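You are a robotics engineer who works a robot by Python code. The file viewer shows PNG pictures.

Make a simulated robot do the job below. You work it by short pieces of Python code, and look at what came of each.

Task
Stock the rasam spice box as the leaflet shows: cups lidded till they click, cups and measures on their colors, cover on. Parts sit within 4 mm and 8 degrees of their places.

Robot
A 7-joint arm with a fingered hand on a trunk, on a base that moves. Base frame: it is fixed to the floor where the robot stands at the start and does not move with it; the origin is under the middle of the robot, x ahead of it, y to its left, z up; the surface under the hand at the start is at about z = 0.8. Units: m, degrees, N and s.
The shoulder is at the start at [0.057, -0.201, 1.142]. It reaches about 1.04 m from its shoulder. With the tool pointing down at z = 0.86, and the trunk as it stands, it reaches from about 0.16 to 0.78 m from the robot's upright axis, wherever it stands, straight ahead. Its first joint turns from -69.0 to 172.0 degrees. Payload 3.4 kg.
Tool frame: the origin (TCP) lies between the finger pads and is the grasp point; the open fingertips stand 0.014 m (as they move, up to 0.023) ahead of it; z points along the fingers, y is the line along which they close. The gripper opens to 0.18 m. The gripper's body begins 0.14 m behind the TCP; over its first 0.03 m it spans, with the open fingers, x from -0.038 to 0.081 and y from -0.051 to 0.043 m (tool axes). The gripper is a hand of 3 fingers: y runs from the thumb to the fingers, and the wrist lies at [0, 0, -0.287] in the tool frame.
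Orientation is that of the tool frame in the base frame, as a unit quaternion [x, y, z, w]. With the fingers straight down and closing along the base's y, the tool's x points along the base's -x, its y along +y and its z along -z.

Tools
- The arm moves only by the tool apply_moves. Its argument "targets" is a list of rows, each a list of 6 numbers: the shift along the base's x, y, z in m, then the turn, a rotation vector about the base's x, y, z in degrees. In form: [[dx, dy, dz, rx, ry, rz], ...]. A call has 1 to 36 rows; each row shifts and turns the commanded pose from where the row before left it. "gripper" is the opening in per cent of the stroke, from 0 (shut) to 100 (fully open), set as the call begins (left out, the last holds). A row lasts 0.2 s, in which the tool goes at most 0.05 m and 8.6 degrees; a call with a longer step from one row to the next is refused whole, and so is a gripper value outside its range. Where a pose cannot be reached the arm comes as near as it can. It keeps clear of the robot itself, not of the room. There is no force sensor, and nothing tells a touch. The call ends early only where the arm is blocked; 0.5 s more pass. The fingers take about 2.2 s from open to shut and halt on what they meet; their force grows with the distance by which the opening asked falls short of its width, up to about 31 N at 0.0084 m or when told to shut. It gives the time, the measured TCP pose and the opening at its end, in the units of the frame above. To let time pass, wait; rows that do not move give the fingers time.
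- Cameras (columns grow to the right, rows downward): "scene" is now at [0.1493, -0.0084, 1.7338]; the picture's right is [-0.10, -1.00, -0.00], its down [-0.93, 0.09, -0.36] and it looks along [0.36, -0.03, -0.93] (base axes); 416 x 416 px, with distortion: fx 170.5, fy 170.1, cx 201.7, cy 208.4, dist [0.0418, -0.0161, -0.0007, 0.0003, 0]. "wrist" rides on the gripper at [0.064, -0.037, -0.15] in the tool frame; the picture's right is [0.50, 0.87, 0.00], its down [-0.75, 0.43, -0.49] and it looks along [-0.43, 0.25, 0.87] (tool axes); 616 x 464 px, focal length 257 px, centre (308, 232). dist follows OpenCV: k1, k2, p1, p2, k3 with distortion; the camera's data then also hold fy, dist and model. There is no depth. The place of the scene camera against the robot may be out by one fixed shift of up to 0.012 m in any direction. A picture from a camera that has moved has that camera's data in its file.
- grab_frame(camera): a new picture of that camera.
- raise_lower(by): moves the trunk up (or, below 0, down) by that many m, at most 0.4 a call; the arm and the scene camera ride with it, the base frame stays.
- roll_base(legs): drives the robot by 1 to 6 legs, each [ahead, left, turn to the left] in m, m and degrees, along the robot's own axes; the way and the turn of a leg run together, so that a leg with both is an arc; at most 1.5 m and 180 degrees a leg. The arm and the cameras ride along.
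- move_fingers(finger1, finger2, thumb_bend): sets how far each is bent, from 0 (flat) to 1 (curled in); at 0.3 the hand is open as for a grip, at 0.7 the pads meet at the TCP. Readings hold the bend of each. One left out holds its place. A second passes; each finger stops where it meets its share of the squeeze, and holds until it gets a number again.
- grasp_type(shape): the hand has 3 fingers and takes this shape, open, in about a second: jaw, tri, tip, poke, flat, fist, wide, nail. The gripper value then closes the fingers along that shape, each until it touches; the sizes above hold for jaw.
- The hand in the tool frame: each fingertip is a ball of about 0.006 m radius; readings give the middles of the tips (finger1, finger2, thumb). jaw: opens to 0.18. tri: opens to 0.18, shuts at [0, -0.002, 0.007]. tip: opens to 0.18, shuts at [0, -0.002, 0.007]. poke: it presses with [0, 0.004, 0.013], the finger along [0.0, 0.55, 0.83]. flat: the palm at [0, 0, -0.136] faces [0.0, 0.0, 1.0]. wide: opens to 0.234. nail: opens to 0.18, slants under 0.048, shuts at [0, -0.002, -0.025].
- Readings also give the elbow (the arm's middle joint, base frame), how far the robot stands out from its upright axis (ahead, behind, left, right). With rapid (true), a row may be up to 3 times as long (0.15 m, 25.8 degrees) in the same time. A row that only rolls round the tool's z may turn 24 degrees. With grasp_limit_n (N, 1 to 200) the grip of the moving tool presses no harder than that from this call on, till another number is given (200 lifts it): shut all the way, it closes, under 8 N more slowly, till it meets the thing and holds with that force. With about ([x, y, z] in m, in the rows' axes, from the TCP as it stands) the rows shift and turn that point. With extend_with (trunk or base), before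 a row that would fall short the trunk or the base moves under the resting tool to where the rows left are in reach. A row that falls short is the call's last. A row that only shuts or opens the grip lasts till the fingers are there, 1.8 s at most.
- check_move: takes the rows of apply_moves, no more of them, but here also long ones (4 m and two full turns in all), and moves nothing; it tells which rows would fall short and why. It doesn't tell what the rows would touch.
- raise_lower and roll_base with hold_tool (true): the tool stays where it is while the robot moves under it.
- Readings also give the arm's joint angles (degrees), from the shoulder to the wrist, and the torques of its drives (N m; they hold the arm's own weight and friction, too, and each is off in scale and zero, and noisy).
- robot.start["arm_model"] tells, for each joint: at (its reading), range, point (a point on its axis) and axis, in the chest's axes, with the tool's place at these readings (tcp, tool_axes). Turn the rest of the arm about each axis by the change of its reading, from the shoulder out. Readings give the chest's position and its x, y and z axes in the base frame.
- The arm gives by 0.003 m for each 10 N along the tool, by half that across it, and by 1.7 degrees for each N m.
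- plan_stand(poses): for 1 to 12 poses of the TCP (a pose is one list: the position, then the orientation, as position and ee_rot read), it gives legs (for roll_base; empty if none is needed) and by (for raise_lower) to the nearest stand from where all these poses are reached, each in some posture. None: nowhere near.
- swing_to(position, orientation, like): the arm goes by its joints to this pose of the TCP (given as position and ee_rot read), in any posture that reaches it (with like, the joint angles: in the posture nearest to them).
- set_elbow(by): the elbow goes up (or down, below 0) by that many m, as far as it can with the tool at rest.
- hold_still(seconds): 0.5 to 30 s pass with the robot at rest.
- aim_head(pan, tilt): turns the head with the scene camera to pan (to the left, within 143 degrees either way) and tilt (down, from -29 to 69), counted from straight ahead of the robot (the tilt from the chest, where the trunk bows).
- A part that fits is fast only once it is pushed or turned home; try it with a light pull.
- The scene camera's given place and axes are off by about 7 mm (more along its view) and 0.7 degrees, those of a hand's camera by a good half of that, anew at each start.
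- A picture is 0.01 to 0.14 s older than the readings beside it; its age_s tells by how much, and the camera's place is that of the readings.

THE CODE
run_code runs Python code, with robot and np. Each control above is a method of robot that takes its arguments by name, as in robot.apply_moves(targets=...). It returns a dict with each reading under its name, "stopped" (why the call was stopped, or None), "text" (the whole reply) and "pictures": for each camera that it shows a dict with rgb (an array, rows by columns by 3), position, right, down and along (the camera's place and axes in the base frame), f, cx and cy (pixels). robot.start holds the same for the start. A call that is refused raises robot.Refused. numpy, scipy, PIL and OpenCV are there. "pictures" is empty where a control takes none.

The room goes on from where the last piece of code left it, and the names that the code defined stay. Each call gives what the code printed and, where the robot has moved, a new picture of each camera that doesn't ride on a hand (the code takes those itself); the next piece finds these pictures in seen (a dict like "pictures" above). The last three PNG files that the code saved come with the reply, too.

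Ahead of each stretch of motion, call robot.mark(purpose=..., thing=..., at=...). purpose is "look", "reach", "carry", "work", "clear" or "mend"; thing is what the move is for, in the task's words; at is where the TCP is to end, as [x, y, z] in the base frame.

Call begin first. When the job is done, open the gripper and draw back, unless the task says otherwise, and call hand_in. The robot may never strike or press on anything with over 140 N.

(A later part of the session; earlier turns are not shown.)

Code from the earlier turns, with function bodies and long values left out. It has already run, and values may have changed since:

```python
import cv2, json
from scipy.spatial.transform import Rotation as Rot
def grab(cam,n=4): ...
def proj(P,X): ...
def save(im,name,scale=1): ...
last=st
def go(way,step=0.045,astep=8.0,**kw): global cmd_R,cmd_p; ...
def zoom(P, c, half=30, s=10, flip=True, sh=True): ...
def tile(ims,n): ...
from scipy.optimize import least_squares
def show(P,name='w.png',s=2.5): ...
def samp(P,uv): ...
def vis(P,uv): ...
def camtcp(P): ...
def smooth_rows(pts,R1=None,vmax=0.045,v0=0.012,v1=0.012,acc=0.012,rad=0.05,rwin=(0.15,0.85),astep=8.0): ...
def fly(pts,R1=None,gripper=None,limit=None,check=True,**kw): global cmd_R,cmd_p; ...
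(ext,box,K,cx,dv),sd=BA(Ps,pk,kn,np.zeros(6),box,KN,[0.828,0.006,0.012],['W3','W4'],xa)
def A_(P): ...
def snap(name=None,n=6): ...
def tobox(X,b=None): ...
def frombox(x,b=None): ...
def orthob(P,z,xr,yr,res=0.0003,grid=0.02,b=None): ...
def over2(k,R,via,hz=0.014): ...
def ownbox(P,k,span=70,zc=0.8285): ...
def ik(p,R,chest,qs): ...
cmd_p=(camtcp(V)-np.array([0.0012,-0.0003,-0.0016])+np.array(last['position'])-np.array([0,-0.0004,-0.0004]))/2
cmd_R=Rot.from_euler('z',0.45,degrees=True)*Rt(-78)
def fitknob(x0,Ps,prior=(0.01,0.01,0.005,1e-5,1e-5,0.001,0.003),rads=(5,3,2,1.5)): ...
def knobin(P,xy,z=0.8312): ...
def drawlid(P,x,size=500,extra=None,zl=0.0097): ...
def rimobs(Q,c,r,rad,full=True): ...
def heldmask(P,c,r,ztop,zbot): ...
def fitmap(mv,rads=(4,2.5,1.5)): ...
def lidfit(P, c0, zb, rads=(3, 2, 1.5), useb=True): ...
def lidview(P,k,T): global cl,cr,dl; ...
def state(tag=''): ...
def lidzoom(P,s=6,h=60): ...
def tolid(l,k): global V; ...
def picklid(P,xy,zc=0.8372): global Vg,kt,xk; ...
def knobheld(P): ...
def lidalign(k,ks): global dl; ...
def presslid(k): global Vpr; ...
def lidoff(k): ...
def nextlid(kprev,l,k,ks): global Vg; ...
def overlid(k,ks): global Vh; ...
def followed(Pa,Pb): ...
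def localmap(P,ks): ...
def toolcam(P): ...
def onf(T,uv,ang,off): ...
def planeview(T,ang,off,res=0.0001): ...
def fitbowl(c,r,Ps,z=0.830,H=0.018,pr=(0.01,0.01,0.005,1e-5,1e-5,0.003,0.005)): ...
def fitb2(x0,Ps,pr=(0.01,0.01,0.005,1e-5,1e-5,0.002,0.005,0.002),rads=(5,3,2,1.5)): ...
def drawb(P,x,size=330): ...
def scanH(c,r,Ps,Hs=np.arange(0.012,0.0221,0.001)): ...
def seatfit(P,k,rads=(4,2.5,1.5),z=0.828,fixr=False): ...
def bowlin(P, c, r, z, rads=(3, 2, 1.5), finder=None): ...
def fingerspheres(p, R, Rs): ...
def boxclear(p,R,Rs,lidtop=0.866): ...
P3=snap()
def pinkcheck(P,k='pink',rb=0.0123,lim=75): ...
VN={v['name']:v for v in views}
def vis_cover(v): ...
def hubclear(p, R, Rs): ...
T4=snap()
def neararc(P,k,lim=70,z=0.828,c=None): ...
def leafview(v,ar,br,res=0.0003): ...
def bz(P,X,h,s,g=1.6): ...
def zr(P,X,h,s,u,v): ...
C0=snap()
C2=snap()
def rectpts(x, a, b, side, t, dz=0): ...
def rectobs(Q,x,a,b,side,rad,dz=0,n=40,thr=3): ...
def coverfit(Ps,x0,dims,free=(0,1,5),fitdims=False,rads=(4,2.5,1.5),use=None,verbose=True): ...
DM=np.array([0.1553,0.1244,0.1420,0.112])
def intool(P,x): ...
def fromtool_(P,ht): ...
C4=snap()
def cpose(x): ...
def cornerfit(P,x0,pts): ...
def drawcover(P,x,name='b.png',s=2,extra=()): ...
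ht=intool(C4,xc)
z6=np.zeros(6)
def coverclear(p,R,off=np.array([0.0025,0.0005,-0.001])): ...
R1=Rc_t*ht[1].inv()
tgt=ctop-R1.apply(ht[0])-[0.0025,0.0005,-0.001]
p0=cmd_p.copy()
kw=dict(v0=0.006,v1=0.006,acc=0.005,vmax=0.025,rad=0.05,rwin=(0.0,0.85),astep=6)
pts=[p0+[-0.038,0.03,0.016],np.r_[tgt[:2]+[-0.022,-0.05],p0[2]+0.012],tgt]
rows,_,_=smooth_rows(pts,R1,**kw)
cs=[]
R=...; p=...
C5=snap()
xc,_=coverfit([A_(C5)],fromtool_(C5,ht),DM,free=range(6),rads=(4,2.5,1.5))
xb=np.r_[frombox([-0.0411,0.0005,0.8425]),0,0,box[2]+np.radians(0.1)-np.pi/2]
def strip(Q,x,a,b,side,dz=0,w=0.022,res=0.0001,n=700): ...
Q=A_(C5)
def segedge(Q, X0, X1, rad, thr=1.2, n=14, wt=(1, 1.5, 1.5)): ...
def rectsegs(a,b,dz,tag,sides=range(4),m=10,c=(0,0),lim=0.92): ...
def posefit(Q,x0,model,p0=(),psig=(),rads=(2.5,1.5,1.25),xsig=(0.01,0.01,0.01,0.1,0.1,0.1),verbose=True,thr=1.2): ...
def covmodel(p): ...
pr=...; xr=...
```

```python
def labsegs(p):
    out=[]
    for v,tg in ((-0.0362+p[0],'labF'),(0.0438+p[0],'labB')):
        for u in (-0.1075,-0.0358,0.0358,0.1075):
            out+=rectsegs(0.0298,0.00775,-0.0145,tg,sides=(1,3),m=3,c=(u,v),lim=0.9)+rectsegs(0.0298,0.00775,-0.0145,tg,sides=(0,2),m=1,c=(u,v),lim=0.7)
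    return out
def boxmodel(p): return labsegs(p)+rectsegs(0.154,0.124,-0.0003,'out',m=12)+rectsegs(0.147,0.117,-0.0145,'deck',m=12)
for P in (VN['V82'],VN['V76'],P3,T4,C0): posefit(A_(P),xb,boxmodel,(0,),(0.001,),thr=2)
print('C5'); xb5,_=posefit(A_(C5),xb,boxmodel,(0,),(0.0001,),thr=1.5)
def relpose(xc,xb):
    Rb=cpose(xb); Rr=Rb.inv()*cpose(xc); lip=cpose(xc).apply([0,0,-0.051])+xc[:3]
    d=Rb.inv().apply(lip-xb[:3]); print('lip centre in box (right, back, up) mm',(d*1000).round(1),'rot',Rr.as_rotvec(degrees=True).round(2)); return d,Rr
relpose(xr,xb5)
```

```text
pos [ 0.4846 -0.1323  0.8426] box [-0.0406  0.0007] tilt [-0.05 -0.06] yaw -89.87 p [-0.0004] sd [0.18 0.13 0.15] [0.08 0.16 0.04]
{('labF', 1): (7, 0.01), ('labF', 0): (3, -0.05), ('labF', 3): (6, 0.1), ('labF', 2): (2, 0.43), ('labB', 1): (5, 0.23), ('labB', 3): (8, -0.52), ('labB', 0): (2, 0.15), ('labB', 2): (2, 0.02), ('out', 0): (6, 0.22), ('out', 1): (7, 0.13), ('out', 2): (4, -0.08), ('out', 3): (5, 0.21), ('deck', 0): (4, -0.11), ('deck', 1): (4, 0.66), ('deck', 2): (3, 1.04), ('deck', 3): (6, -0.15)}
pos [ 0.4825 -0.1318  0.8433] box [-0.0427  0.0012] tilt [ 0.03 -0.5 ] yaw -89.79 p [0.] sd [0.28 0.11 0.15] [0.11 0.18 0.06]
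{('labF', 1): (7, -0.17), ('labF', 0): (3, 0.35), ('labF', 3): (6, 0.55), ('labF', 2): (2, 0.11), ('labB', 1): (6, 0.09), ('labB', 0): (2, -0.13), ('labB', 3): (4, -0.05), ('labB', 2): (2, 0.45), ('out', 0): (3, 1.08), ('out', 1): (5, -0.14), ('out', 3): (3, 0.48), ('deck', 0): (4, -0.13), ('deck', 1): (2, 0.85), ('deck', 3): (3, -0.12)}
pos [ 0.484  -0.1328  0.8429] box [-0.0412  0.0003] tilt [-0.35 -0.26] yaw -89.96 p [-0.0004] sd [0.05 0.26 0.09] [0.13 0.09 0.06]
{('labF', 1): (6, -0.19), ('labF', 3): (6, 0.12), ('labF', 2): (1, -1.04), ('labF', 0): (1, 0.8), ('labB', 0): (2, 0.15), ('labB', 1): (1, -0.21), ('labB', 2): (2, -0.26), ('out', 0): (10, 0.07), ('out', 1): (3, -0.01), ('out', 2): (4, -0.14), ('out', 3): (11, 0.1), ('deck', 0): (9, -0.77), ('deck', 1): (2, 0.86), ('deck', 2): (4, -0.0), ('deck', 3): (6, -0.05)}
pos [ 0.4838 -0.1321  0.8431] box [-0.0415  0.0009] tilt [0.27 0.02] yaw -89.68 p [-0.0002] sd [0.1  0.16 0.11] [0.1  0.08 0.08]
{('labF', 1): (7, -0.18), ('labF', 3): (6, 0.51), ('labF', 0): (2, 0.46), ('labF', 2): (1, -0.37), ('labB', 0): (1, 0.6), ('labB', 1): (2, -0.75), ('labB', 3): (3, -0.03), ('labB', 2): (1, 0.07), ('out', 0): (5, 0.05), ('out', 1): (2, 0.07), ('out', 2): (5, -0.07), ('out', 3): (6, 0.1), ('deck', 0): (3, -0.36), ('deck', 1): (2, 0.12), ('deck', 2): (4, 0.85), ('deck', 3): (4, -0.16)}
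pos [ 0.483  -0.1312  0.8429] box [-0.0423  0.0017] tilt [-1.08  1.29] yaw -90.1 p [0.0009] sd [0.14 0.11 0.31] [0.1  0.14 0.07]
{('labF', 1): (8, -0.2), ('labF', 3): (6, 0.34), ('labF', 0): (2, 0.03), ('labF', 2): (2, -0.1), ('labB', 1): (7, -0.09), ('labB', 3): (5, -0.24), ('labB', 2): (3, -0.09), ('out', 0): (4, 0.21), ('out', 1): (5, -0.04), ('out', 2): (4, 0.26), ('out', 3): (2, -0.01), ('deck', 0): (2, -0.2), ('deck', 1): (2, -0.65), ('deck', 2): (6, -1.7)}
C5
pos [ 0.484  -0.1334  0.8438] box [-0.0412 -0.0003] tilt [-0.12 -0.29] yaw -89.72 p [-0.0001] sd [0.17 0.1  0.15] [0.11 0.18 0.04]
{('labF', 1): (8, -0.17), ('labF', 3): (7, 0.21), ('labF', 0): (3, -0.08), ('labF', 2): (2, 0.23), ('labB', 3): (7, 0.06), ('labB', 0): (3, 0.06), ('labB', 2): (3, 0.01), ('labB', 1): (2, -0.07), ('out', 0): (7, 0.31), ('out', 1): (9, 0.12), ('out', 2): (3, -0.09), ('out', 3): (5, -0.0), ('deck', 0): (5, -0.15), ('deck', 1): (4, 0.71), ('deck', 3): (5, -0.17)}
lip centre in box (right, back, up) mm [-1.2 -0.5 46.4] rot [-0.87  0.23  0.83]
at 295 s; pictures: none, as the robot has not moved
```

```python
def covermove(P,xc,xb,dz,kt=0.5,steps=(0.3,0.65,1.0),kxy=1.0):
    xb=xb.copy(); xb[3:5]*=kt
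    dR=cpose(xb)*cpose(xc).inv(); lip=cpose(xc).apply([0,0,-0.051])+xc[:3]; up=cpose(xb).apply([0,0,1]); want=xb[:3]+up*((lip-xb[:3])@up)
    arm=lip-camtcp(P); d=(want-lip)*kxy+arm-dR.apply(arm); d[2]=0; print('shift',d,'turn',dR.as_rotvec(degrees=True))
    R1=dR*cmd_R; p0=cmd_p.copy(); return go([(p0+d+[0,0,dz*s],R1) for s in steps])
def coverlook(ht_):
    P=snap(); Q=A_(P); xc,p=posefit(Q,fromtool_(P,ht_),covmodel,(-0.0025,-0.0008,-0.0511),(0.0005,0.0005,0.0007),rads=(3,2,1.5,1.25))
    xb_,_=posefit(Q,xb,boxmodel2,(0,),(0.0001,),thr=1.5,xsig=(0.01,0.01,0.01,0.002,0.002,0.1)); relpose(xc,xb_); print(intool(P,xc)[0]); return P,xc,xb_
def boxmodel2(p): return labsegs(p)+rectsegs(0.147,0.117,-0.0145,'deck',m=12,sides=(0,3))
ht=intool(C5,xr)
covermove(C5,xr,xb5,-0.037,steps=(0.2,0.5,0.8,1.0))
C6,xc6,xb6=coverlook(ht); show(C6,'a.png',2)
Q=A_(C6); save(np.vstack([strip(Q,xc6,0.154,0.124,s) for s in range(4)]+[strip(Q,xb6,0.154,0.124,s) for s in range(4)]),'b.png')
```

```text
shift [-0.0002 -0.001   0.    ] turn [-0.2031 -0.708  -0.8341]
t 296.6 p [ 0.4828 -0.1315  0.9172] err mm [1.8 1.1 0.4] rot err [-0.1  0.1  0.2] grip 0.0198 q [92.5, 53.2, -75.8, 114.5, 85.1, -99.8, 70.7] base [-0.1199, 0.1146, 0.6]
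pos [ 0.4843 -0.1352  0.9021] box [-0.0408 -0.0022] tilt [ 0.19 -1.25] yaw -88.53 p [-0.0026 -0.0008 -0.0512] sd [0.18 0.3  0.11] [0.08 0.14 0.1 ]
{('out', 0): (5, 0.04), ('out', 1): (6, 0.58), ('out', 2): (1, 0.09), ('out', 3): (2, 0.48), ('in', 0): (5, -0.07), ('in', 1): (7, -0.12), ('in', 2): (2, -0.6), ('in', 3): (2, -0.64), ('lip', 0): (6, -0.04), ('lip', 1): (2, -0.54), ('lip', 3): (2, -0.6)}
pos [ 0.4854 -0.1323  0.8427] box [-0.0399  0.0008] tilt [ 0.06 -0.06] yaw -89.9 p [-0.0005] sd [0.17 0.08 0.25] [0.11 0.13 0.05]
{('labF', 1): (7, -0.1), ('labF', 3): (6, 0.42), ('labF', 0): (3, -0.03), ('labF', 2): (2, 0.23), ('labB', 1): (4, 0.03), ('labB', 3): (7, -0.3), ('labB', 0): (1, -0.08), ('labB', 2): (1, 0.02), ('deck', 0): (4, -0.05), ('deck', 3): (5, -0.04)}
lip centre in box (right, back, up) mm [2.7 0.2 8.4] rot [1.18 0.17 1.38]
[-0.004  -0.0007  0.0131]
at 297 s; pictures: scene, a.png, b.png
```

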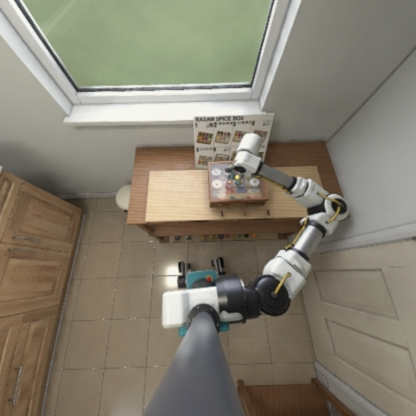

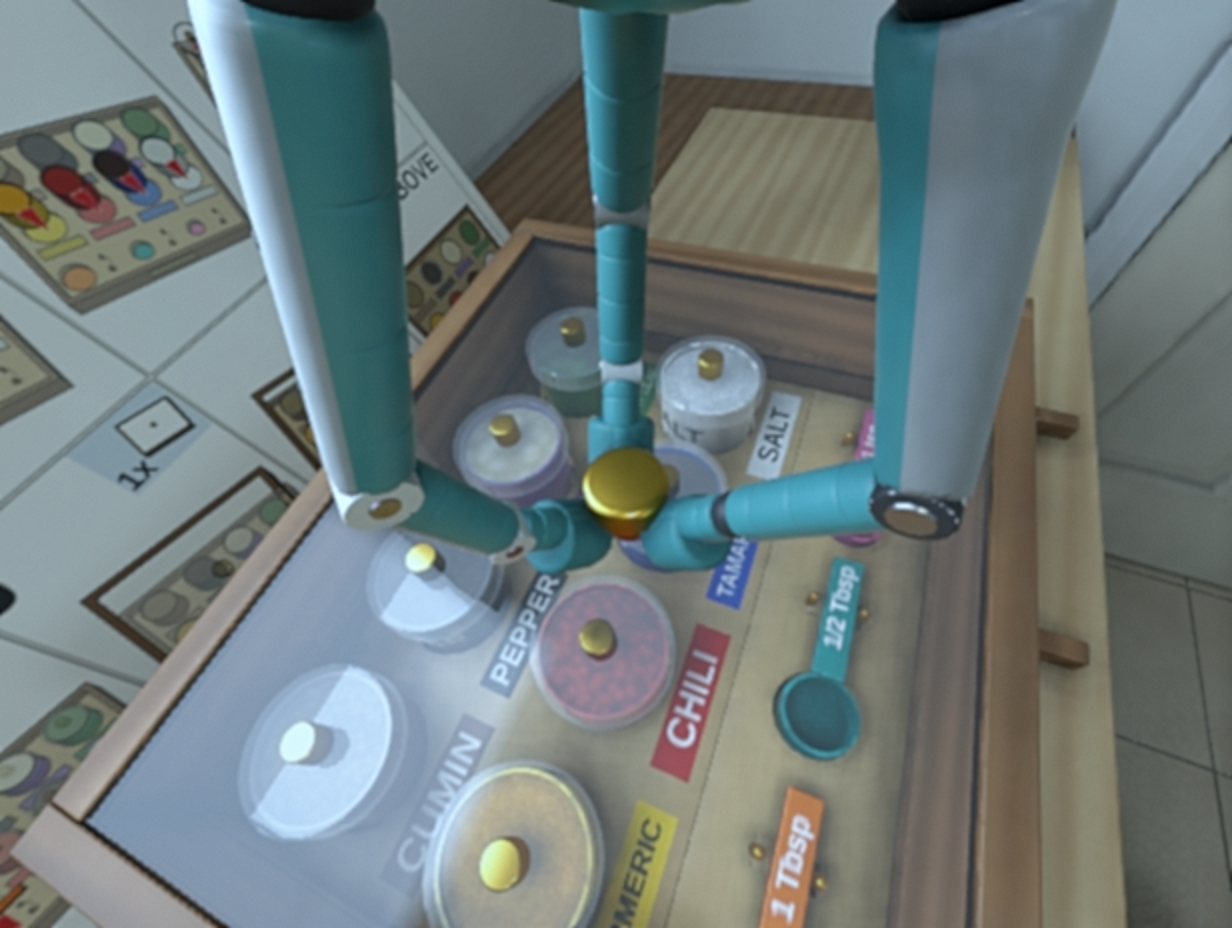

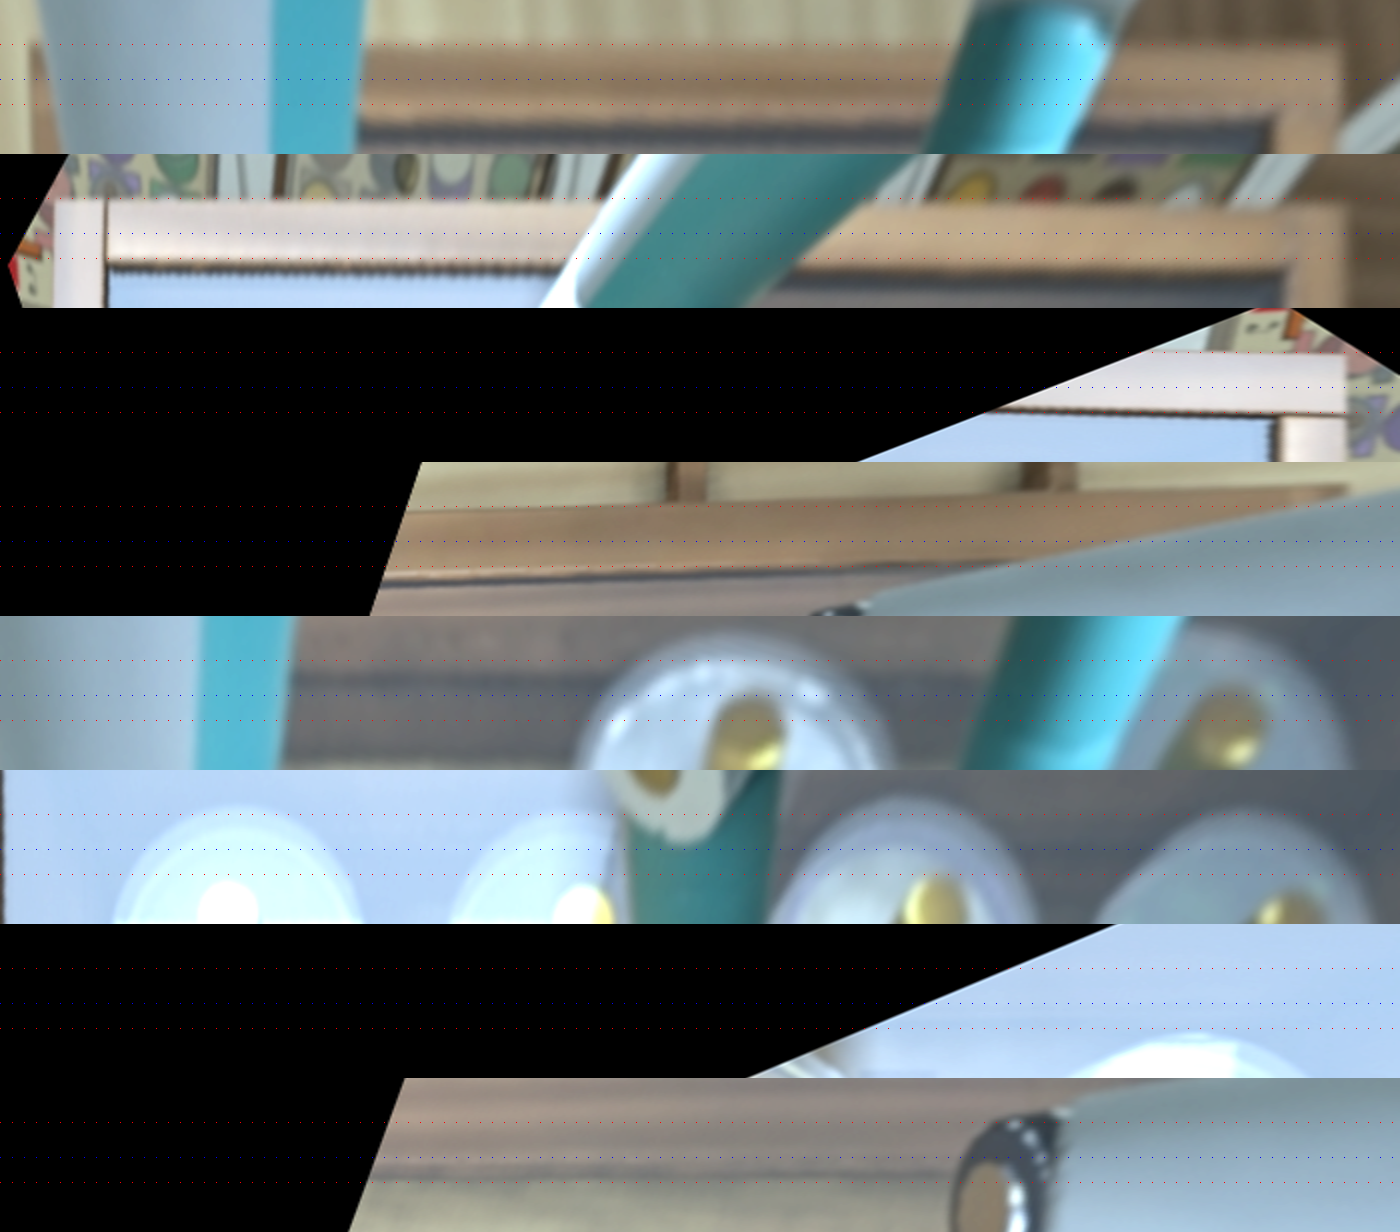

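```python
KN=np.array([0,0,0.018]); knt=C5['tR'].inv().apply(cpose(xr).apply(KN)+xr[:3]-camtcp(C5)); print(knt)
PC=(-0.0025,-0.0008,-0.0511)
def coverfit2(P,x0,N=25,sig=(1.0,1.0,0.8),tie=0.0004,lip=True):
    Q=A_(P); K=camtcp(P)+P['tR'].apply(knt); M=[m for m in covmodel(PC) if lip or m[0][0]!='lip']
    M+=rectsegs(0.154,0.124,-0.0003,'out',sides=(2,),m=30)[20:]+rectsegs(0.142,0.112,-0.0003,'seam',sides=(2,),m=30)[20:]
    X0=np.array([m[1] for m in M]); X1=np.array([m[2] for m in M]); rs=np.random.RandomState(0); best=[]
    for k in range(N):
        x=np.array(x0,float); x[3:]+=np.radians(sig)*rs.randn(3)*(k>0); x[:3]=K-cpose(x).apply(KN)
        for rad in (3,2,1.25):
            R=cpose(x); A0,A1=R.apply(X0)+x[:3],R.apply(X1)+x[:3]; ob=[(i,segedge(Q,A0[i],A1[i],rad,2,n=8)) for i in range(len(M))]; ob=[(i,o) for i,o in ob if o]
            I=[i for i,_ in ob]; E=np.array([o[0] for _,o in ob]); Nn=np.array([o[1] for _,o in ob]); W=np.array([1 if M[i][0][0] in('out',) else 0.5 for i in I])
            def f(u):
                R=cpose(u); return np.r_[(((proj(Q,R.apply(X0[I])+u[:3])+proj(Q,R.apply(X1[I])+u[:3]))/2-E)*Nn).sum(1)*W]
            def g(u): return np.r_[np.sign(f(u))*np.sqrt(np.log1p((f(u)/0.3)**2))*0.3,(cpose(u).apply(KN)+u[:3]-K)/tie*0.3]
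            o=least_squares(g,x,x_scale=0.001,max_nfev=25); x=o.x
        r_=f(x); best.append((float((np.exp(-0.5*(r_/W/0.35)**2)*W).sum()),x,[(M[i][0],v) for i,v in zip(I,r_/W)]))
    best.sort(key=lambda b:-b[0])
    for s_,x,_ in best[:4]: print(round(s_,1),tobox(x[:3]),np.degrees(x[3:5]).round(2),round(np.degrees(x[5]-box[2]),2))
    rr=best[0][2]; print({t:(sum(a==t for a,_ in rr),round(float(np.median([v for a,v in rr if a==t])),2)) for t in dict.fromkeys(a for a,_ in rr)})
    return best[0][1]
xc5=coverfit2(C5,xr,N=8); relpose(xc5,xb5)
xc6=coverfit2(C6,fromtool_(C6,ht),N=12); relpose(xc6,xb6)
print((intool(C5,xc5)[1].inv()*intool(C6,xc6)[1]).as_rotvec(degrees=True))
Q=A_(C6); save(np.vstack([strip(Q,xc6,0.154,0.124,s) for s in range(4)]+[strip(A_(C5),xc5,0.154,0.124,s) for s in range(4)]),'b.png')
```

```text
[-0.0007  0.0007 -0.0053]
24.8 [-0.0415  0.0005  0.9411] [0.19 0.49] -88.88
24.8 [-0.0415  0.0005  0.9411] [0.19 0.49] -88.88
24.7 [-0.0415  0.0005  0.9411] [0.19 0.46] -88.86
24.7 [-0.0415  0.0005  0.9411] [0.19 0.46] -88.86
{('out', 0): (4, -0.08), ('out', 1): (7, -0.12), ('out', 2): (4, -0.05), ('out', 3): (3, 0.07), ('in', 0): (5, -0.08), ('in', 1): (7, -0.86), ('in', 3): (2, 0.05), ('lip', 0): (6, 0.03), ('lip', 1): (2, 0.35), ('lip', 2): (3, -0.46), ('lip', 3): (1, 0.07), ('seam', 2): (6, 0.61)}
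lip centre in box (right, back, up) mm [-0.9 -0.5 46.3] rot [-0.79  0.28  0.85]
22.0 [-0.0407  0.0009  0.9026] [-0.46 -0.6 ] -89.58
22.0 [-0.0407  0.0009  0.9026] [-0.45 -0.59] -89.58
21.9 [-0.0407  0.0009  0.9026] [-0.45 -0.59] -89.58
21.9 [-0.0407  0.0009  0.9026] [-0.45 -0.59] -89.58
{('out', 0): (5, -0.15), ('out', 1): (6, -0.11), ('out', 2): (4, -0.07), ('out', 3): (3, 0.12), ('in', 0): (5, -0.14), ('in', 1): (6, -0.87), ('in', 2): (2, 1.16), ('in', 3): (1, -0.99), ('lip', 0): (6, 0.36), ('lip', 1): (1, 1.31), ('seam', 2): (6, 0.15)}
lip centre in box (right, back, up) mm [ 0.3 -0.3  8.9] rot [ 0.56 -0.49  0.32]
[ 0.3917 -0.2016  0.1119]
at 297 s; pictures: b.png
```

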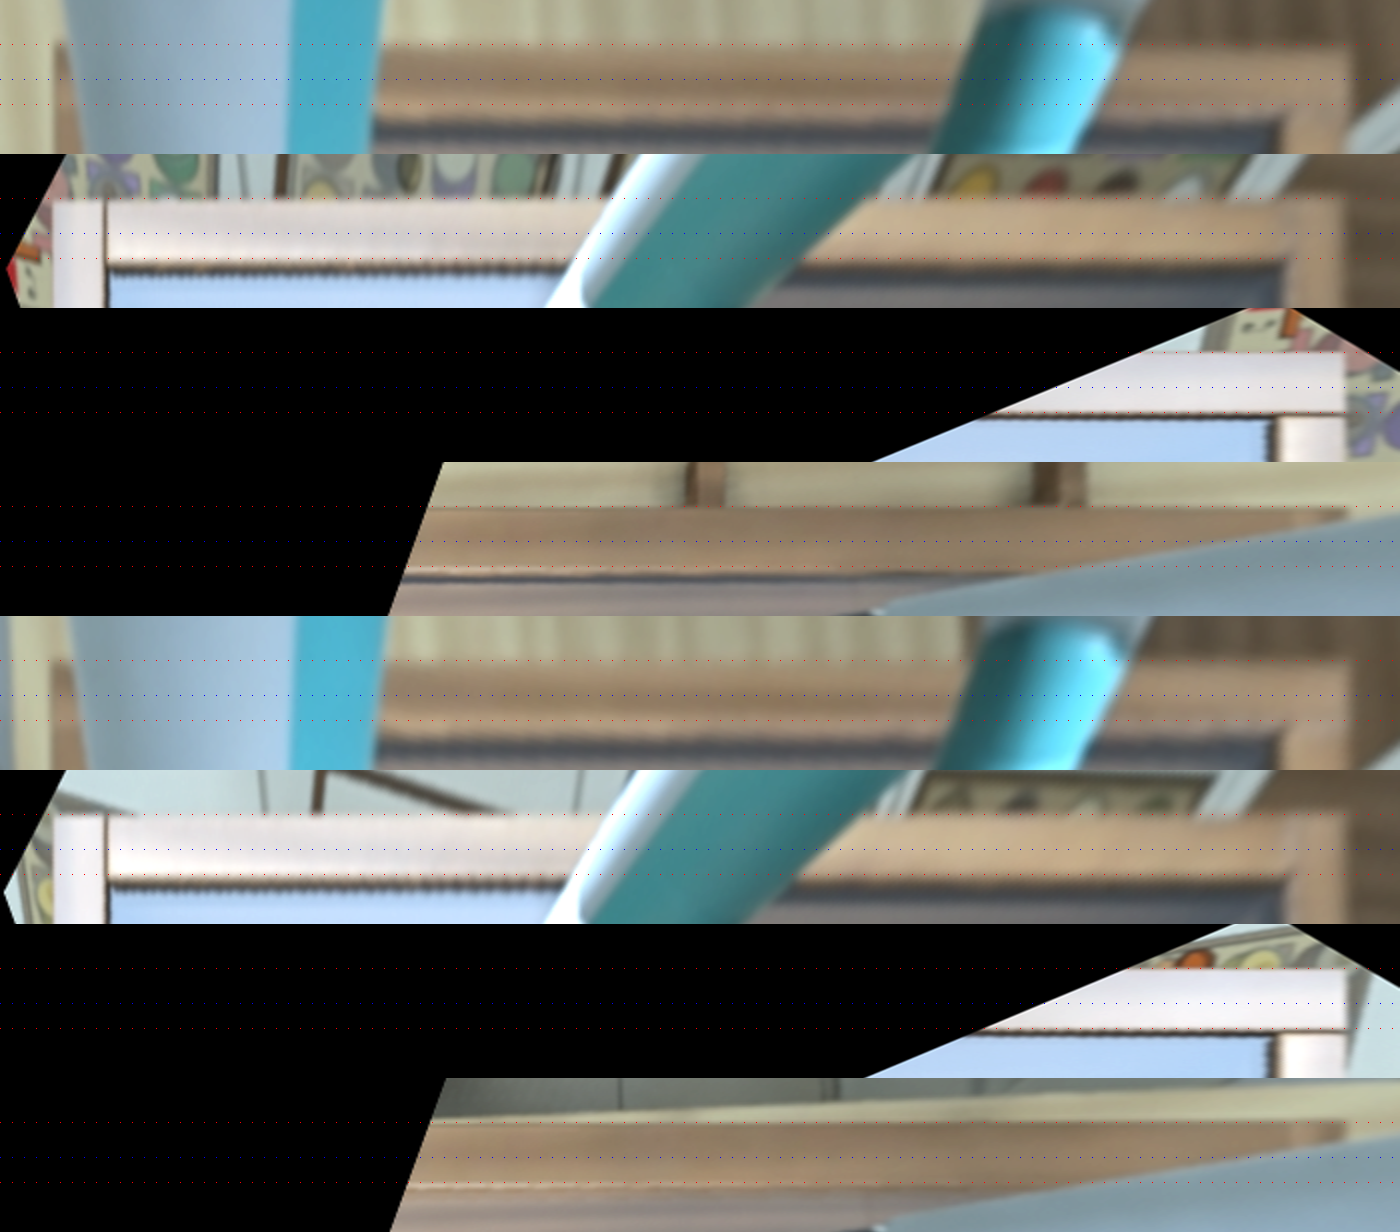

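```python
ht=intool(C6,xc6); xm=xb6.copy(); xm[3:]=xc6[3:]+0.8*(xb6[3:]*[0.5,0.5,1]-xc6[3:])
covermove(C6,xc6,xm,-0.0165,kt=1.0,steps=(0.15,0.4,0.62,0.82,1.0)); print(last['joint torques'],last['fingertips'])
C7=snap(); show(C7,'a.png',2)
xc7=coverfit2(C7,fromtool_(C7,ht),N=10,lip=False,tie=0.001); xb7,_=posefit(A_(C7),xb,boxmodel2,(0,),(0.0001,),thr=1.5,xsig=(0.01,0.01,0.01,0.002,0.002,0.1)); relpose(xc7,xb7)
S=grab('scene',8); save(zoom(S,np.array([237,190]),45,10,flip=False)[0],'b.png')
```

```text
shift [ 0.0008 -0.0001  0.    ] turn [ 0.3918  0.4527 -0.2558]
t 297.9 p [ 0.4837 -0.1331  0.907 ] err mm [ 1.9 -0.4  6.7] rot err [ 0.  -0.4 -0. ] grip 0.0197 q [91.2, 53.5, -75.9, 114.2, 84.3, -98.6, 70.6] base [-0.1198, 0.1146, 0.6]
[15.34, -1.68, 6.48, -3.19, -0.07, 0.41, -0.34] [[0.0082, 0.0043, 0.006], [-0.011, 0.006, 0.0059], [0.0002, -0.0128, 0.005]]
18.0 [-0.0415 -0.0024  0.8933] [ 0.09 -1.79] -89.7
17.8 [-0.0415 -0.0024  0.8933] [ 0.09 -1.79] -89.7
17.8 [-0.0415 -0.0023  0.8933] [ 0.09 -1.78] -89.71
17.6 [-0.0415 -0.0023  0.8933] [ 0.06 -1.77] -89.72
{('out', 0): (4, -0.05), ('out', 1): (6, -0.04), ('out', 2): (4, -0.01), ('out', 3): (2, 0.2), ('in', 0): (4, -0.07), ('in', 1): (6, -1.15), ('in', 2): (2, 1.18), ('in', 3): (2, -1.06), ('seam', 2): (6, 0.03)}
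pos [ 0.4835 -0.1339  0.8436] box [-0.0417 -0.0008] tilt [0.13 0.02] yaw -89.83 p [-0.] sd [0.13 0.08 0.17] [0.1  0.11 0.05]
{('labF', 1): (7, -0.18), ('labF', 3): (7, 0.23), ('labF', 0): (3, -0.1), ('labF', 2): (3, 0.1), ('labB', 1): (3, 0.05), ('labB', 3): (6, -0.43), ('labB', 0): (1, 0.02), ('labB', 2): (2, 0.04), ('deck', 0): (4, -0.07)}
lip centre in box (right, back, up) mm [ 1.4  1.8 -1.3] rot [1.8  0.05 0.12]
at 298 s; pictures: scene, a.png, b.png
```

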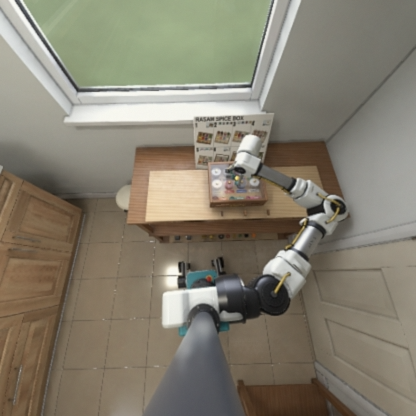

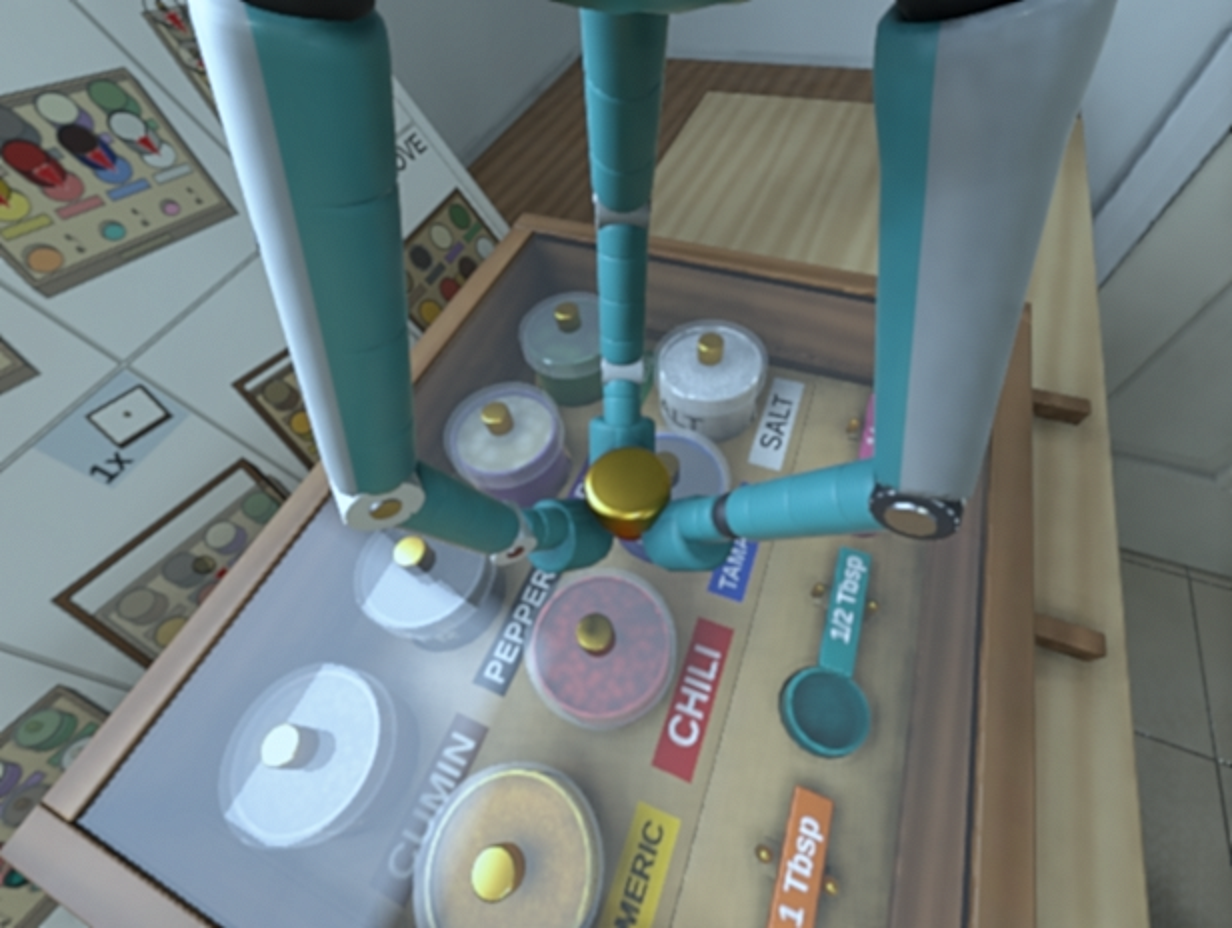

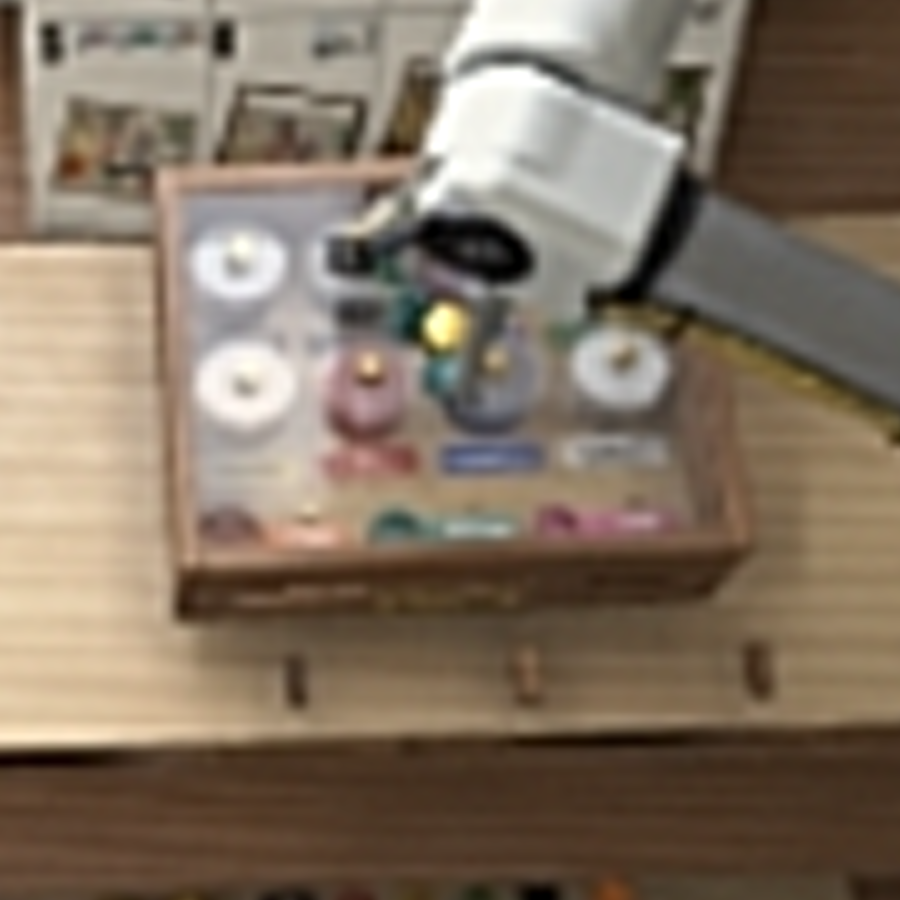

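```python
Q=A_(C7); save(np.vstack([strip(Q,xc7,0.154,0.124,s) for s in range(4)]+[strip(Q,xb7,0.154,0.124,s,w=0.03) for s in (0,3)]),'b.png')
save(orthob(Q,0.828,(-0.17,0.09),(-0.16,0.16),0.00025,0.02),'a.png')
for tie in (0.0005,0.003):
    x_=coverfit2(C7,xc7,N=4,lip=False,tie=tie); relpose(x_,xb7)
print(C7['tR'].inv().apply(cpose(xc7).apply(KN)+xc7[:3]-camtcp(C7)),knt)
save(tile([lidzoom(C6,5,80),lidzoom(C7,5,80)],2),'z.png')
```

```text
16.1 [-0.041  -0.0018  0.8931] [-0.12 -1.74] -89.83
16.1 [-0.041  -0.0018  0.8931] [-0.12 -1.74] -89.83
13.1 [-0.0412 -0.0011  0.8936] [-0.1 -1.6] -89.82
5.5 [-0.0413 -0.0004  0.8924] [2.38 0.32] -90.92
{('out', 0): (4, -0.0), ('out', 1): (6, -0.02), ('out', 2): (4, -0.2), ('out', 3): (1, 1.49), ('in', 0): (4, 0.04), ('in', 1): (6, -0.93), ('in', 2): (2, 1.25), ('in', 3): (2, 0.05), ('seam', 2): (6, 0.23)}
lip centre in box (right, back, up) mm [ 1.   2.2 -1.5] rot [ 1.77 -0.17 -0.  ]
17.8 [-0.0415 -0.0026  0.8932] [ 0.14 -1.88] -89.61
17.8 [-0.0415 -0.0026  0.8932] [ 0.14 -1.87] -89.61
17.6 [-0.0415 -0.0027  0.8932] [ 0.15 -1.88] -89.6
6.7 [-0.0459 -0.0016  0.8956] [2.39 0.07] -91.26
{('out', 0): (4, -0.03), ('out', 1): (6, -0.04), ('out', 2): (4, 0.04), ('out', 3): (2, 0.19), ('in', 0): (4, -0.07), ('in', 1): (6, -1.07), ('in', 2): (2, 1.03), ('in', 3): (2, -1.08), ('seam', 2): (6, -0.12)}
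lip centre in box (right, back, up) mm [ 1.6  1.8 -1.4] rot [1.89 0.11 0.22]
[-0.0022  0.0002 -0.0058] [-0.0007  0.0007 -0.0053]
at 298 s; pictures: b.png, a.png, z.png
```

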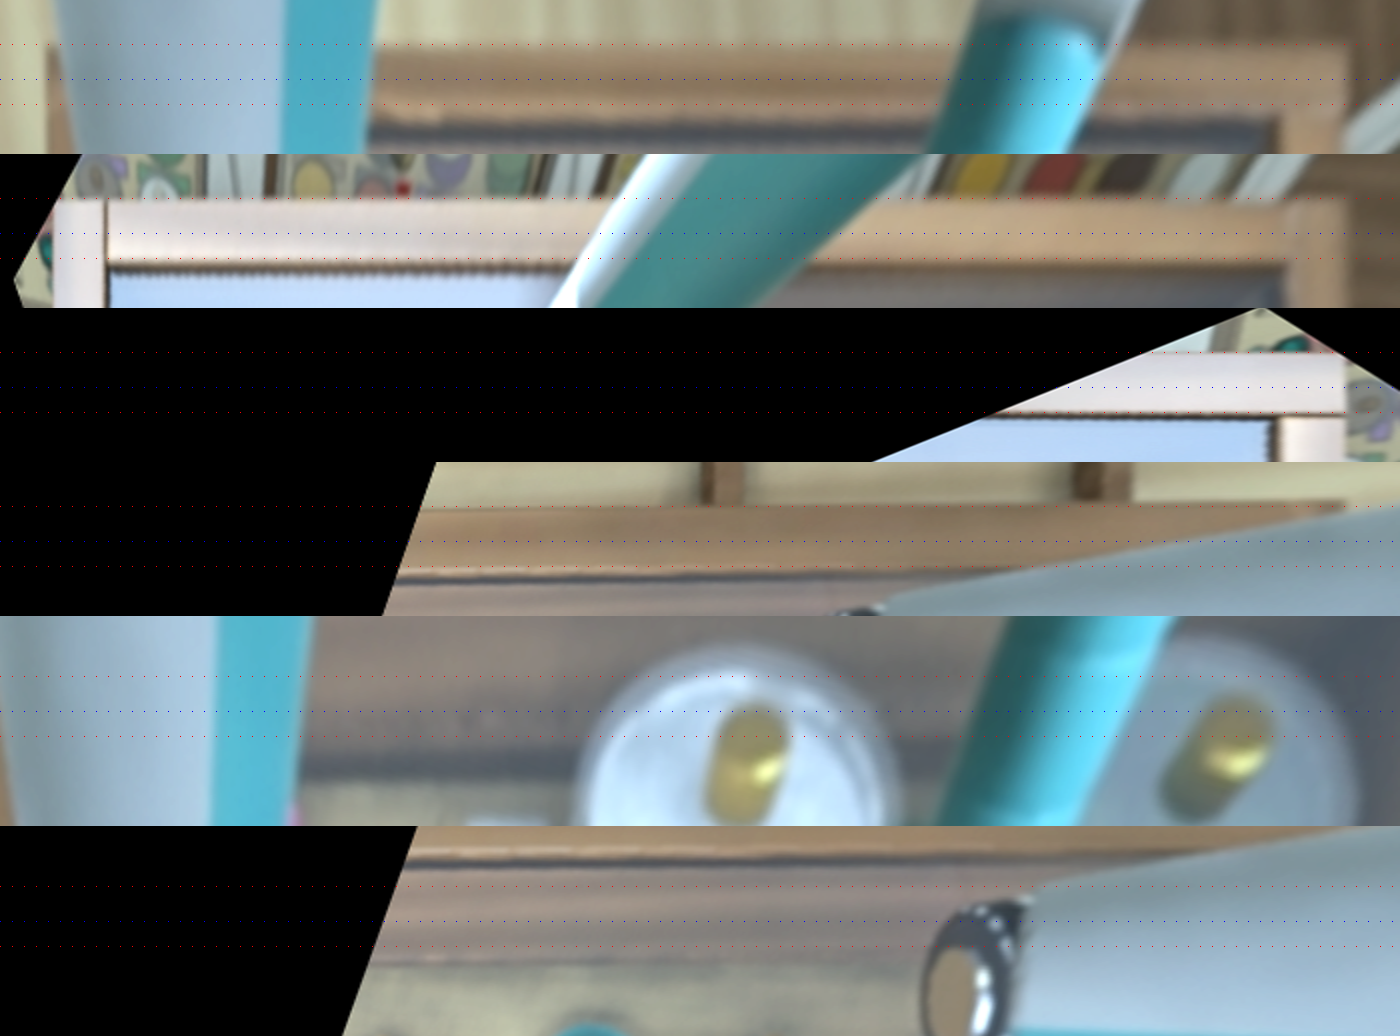

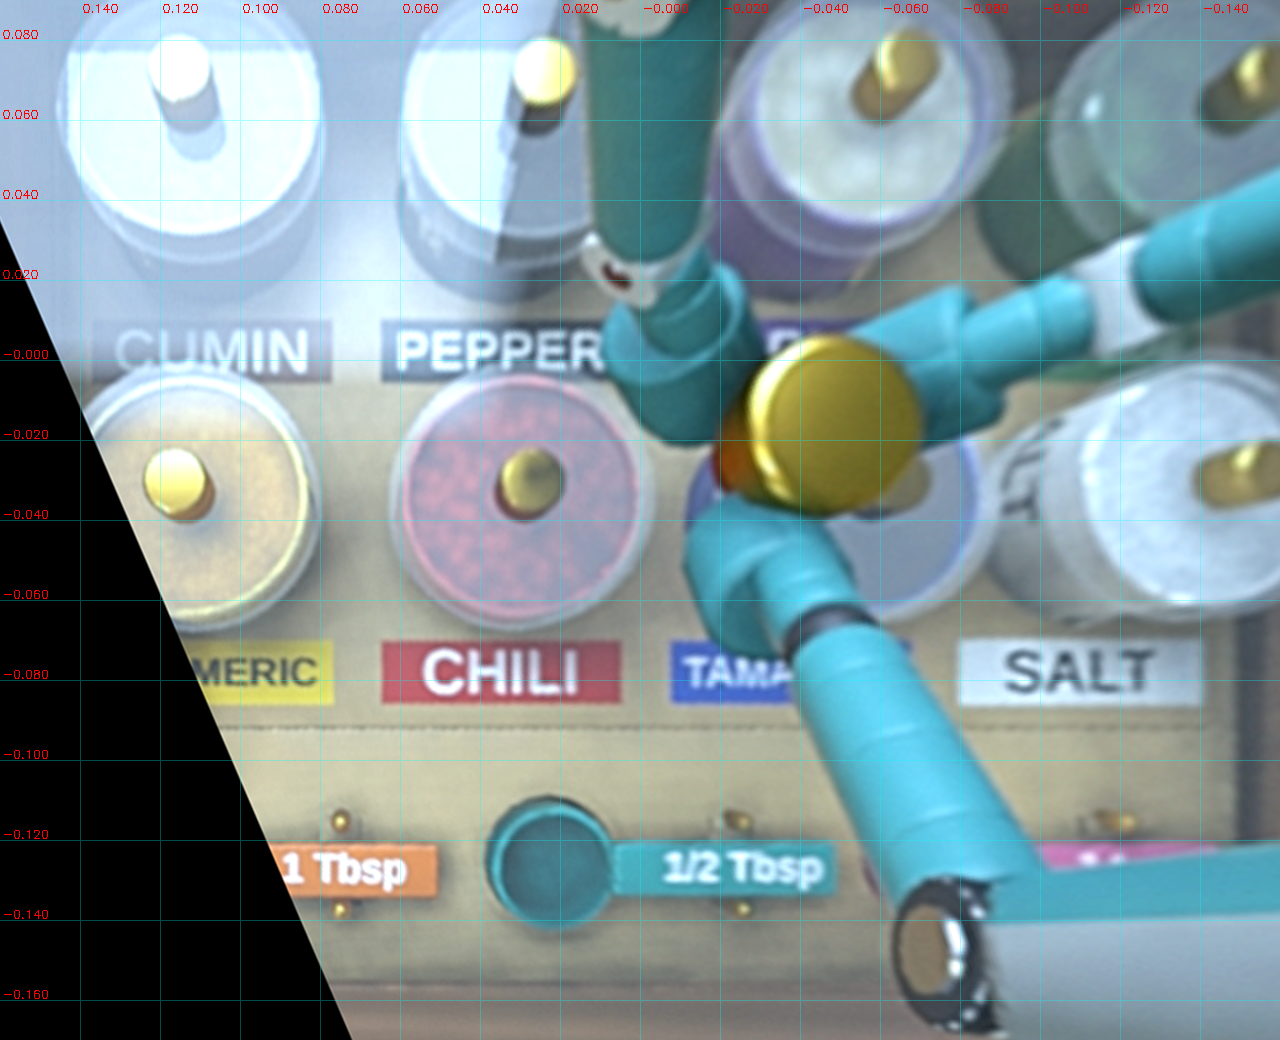

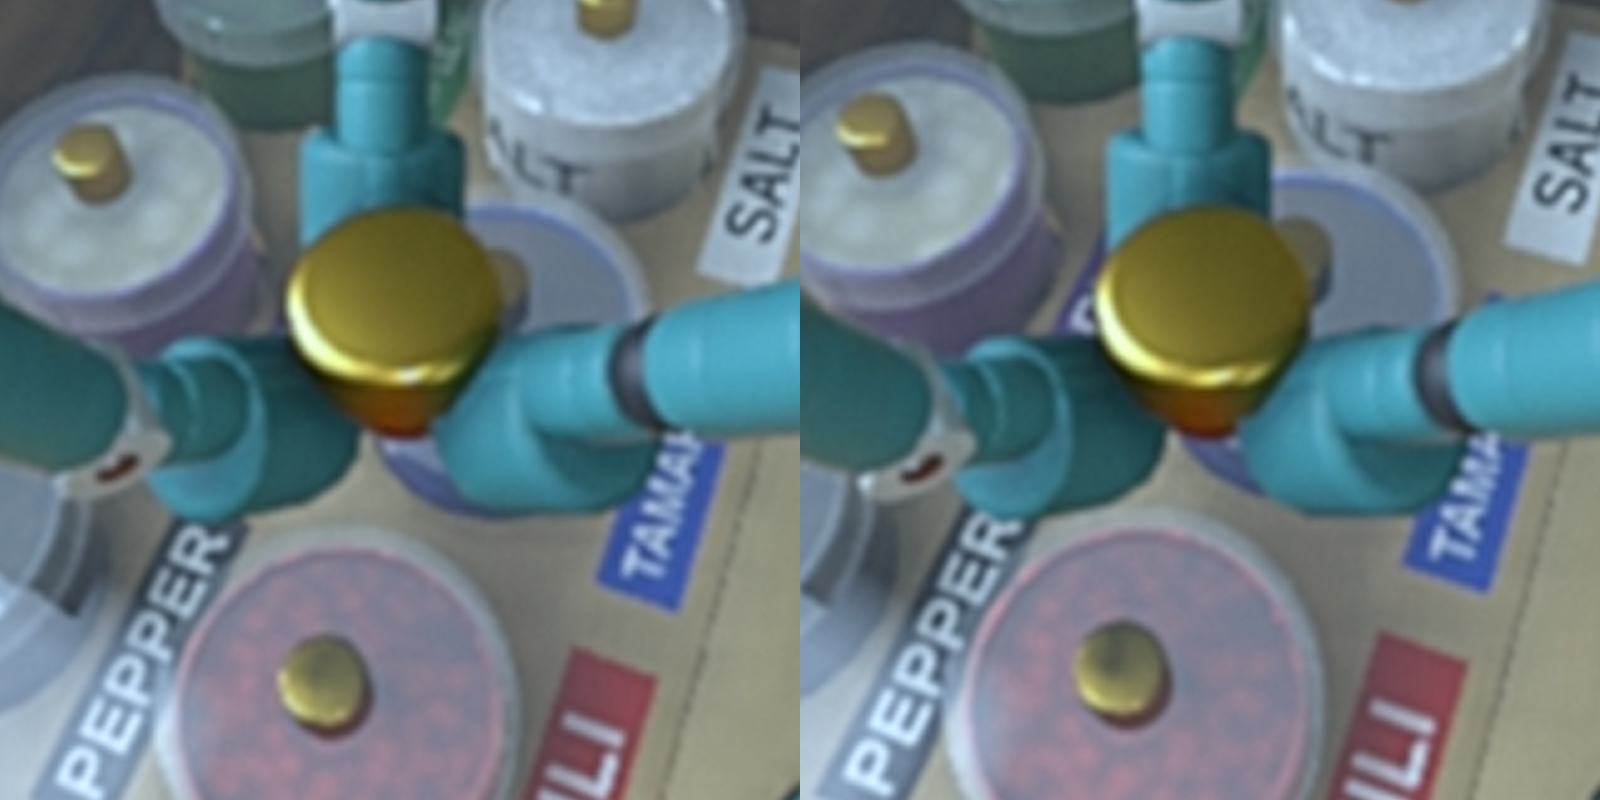

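```python
robot.mark(purpose='mend',thing='cover',at=(cmd_p+[-0.0025,0.001,0]).round(4).tolist())
p0=cmd_p.copy()
go([(p0+[-0.0008,0.0005,0.0035],None),(p0+[-0.002,0.001,0.0045],None),(p0+[-0.0025,0.0012,0.003],None),(p0+[-0.0025,0.0012,0.001],None)])
print(last['joint torques'],last['fingertips'])
C8=snap(); show(C8,'a.png',2)
xb8,_=posefit(A_(C8),xb,boxmodel2,(0,),(0.0001,),thr=1.5,xsig=(0.01,0.01,0.01,0.002,0.002,0.1))
xc8=coverfit2(C8,fromtool_(C8,ht),N=12,lip=False,tie=0.001); relpose(xc8,xb8)
Q=A_(C8); save(np.vstack([strip(Q,xc8,0.154,0.124,s) for s in range(4)]),'b.png')
```

```text
t 298.9 p [ 0.483  -0.1319  0.9062] err mm [ 3.7 -0.4  4.9] rot err [ 0.  -0.4  0.1] grip 0.0197 q [91.2, 53.4, -75.8, 114.6, 84.4, -98.8, 71.0] base [-0.1199, 0.1145, 0.6]
[17.12, -2.47, 7.5, -1.43, 0.04, 0.37, -0.23] [[0.0082, 0.0043, 0.006], [-0.011, 0.006, 0.0059], [0.0002, -0.0128, 0.005]]
pos [ 0.4838 -0.1329  0.8431] box [-0.0413  0.0001] tilt [ 0.13 -0.03] yaw -89.69 p [-0.] sd [0.13 0.08 0.18] [0.09 0.12 0.05]
{('labF', 1): (7, -0.18), ('labF', 3): (7, 0.23), ('labF', 0): (3, -0.04), ('labF', 2): (3, 0.11), ('labB', 1): (3, 0.09), ('labB', 3): (5, -0.37), ('labB', 0): (1, -0.03), ('labB', 2): (2, 0.02), ('deck', 0): (5, -0.1)}
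18.9 [-0.0423 -0.0001  0.8927] [ 0.17 -1.71] -89.76
18.8 [-0.0423 -0.0001  0.8927] [ 0.16 -1.7 ] -89.77
18.7 [-0.0423 -0.0001  0.8927] [ 0.17 -1.71] -89.76
18.7 [-0.0423 -0.0001  0.8927] [ 0.17 -1.71] -89.76
{('out', 0): (4, -0.05), ('out', 1): (6, -0.05), ('out', 2): (4, 0.03), ('out', 3): (2, 0.26), ('in', 0): (4, -0.09), ('in', 1): (6, -1.11), ('in', 2): (1, 0.82), ('in', 3): (2, 0.23), ('seam', 2): (6, -0.02)}
lip centre in box (right, back, up) mm [-0.   0.6 -1.4] rot [ 1.67  0.12 -0.07]
at 299 s; pictures: scene, a.png, b.png
```

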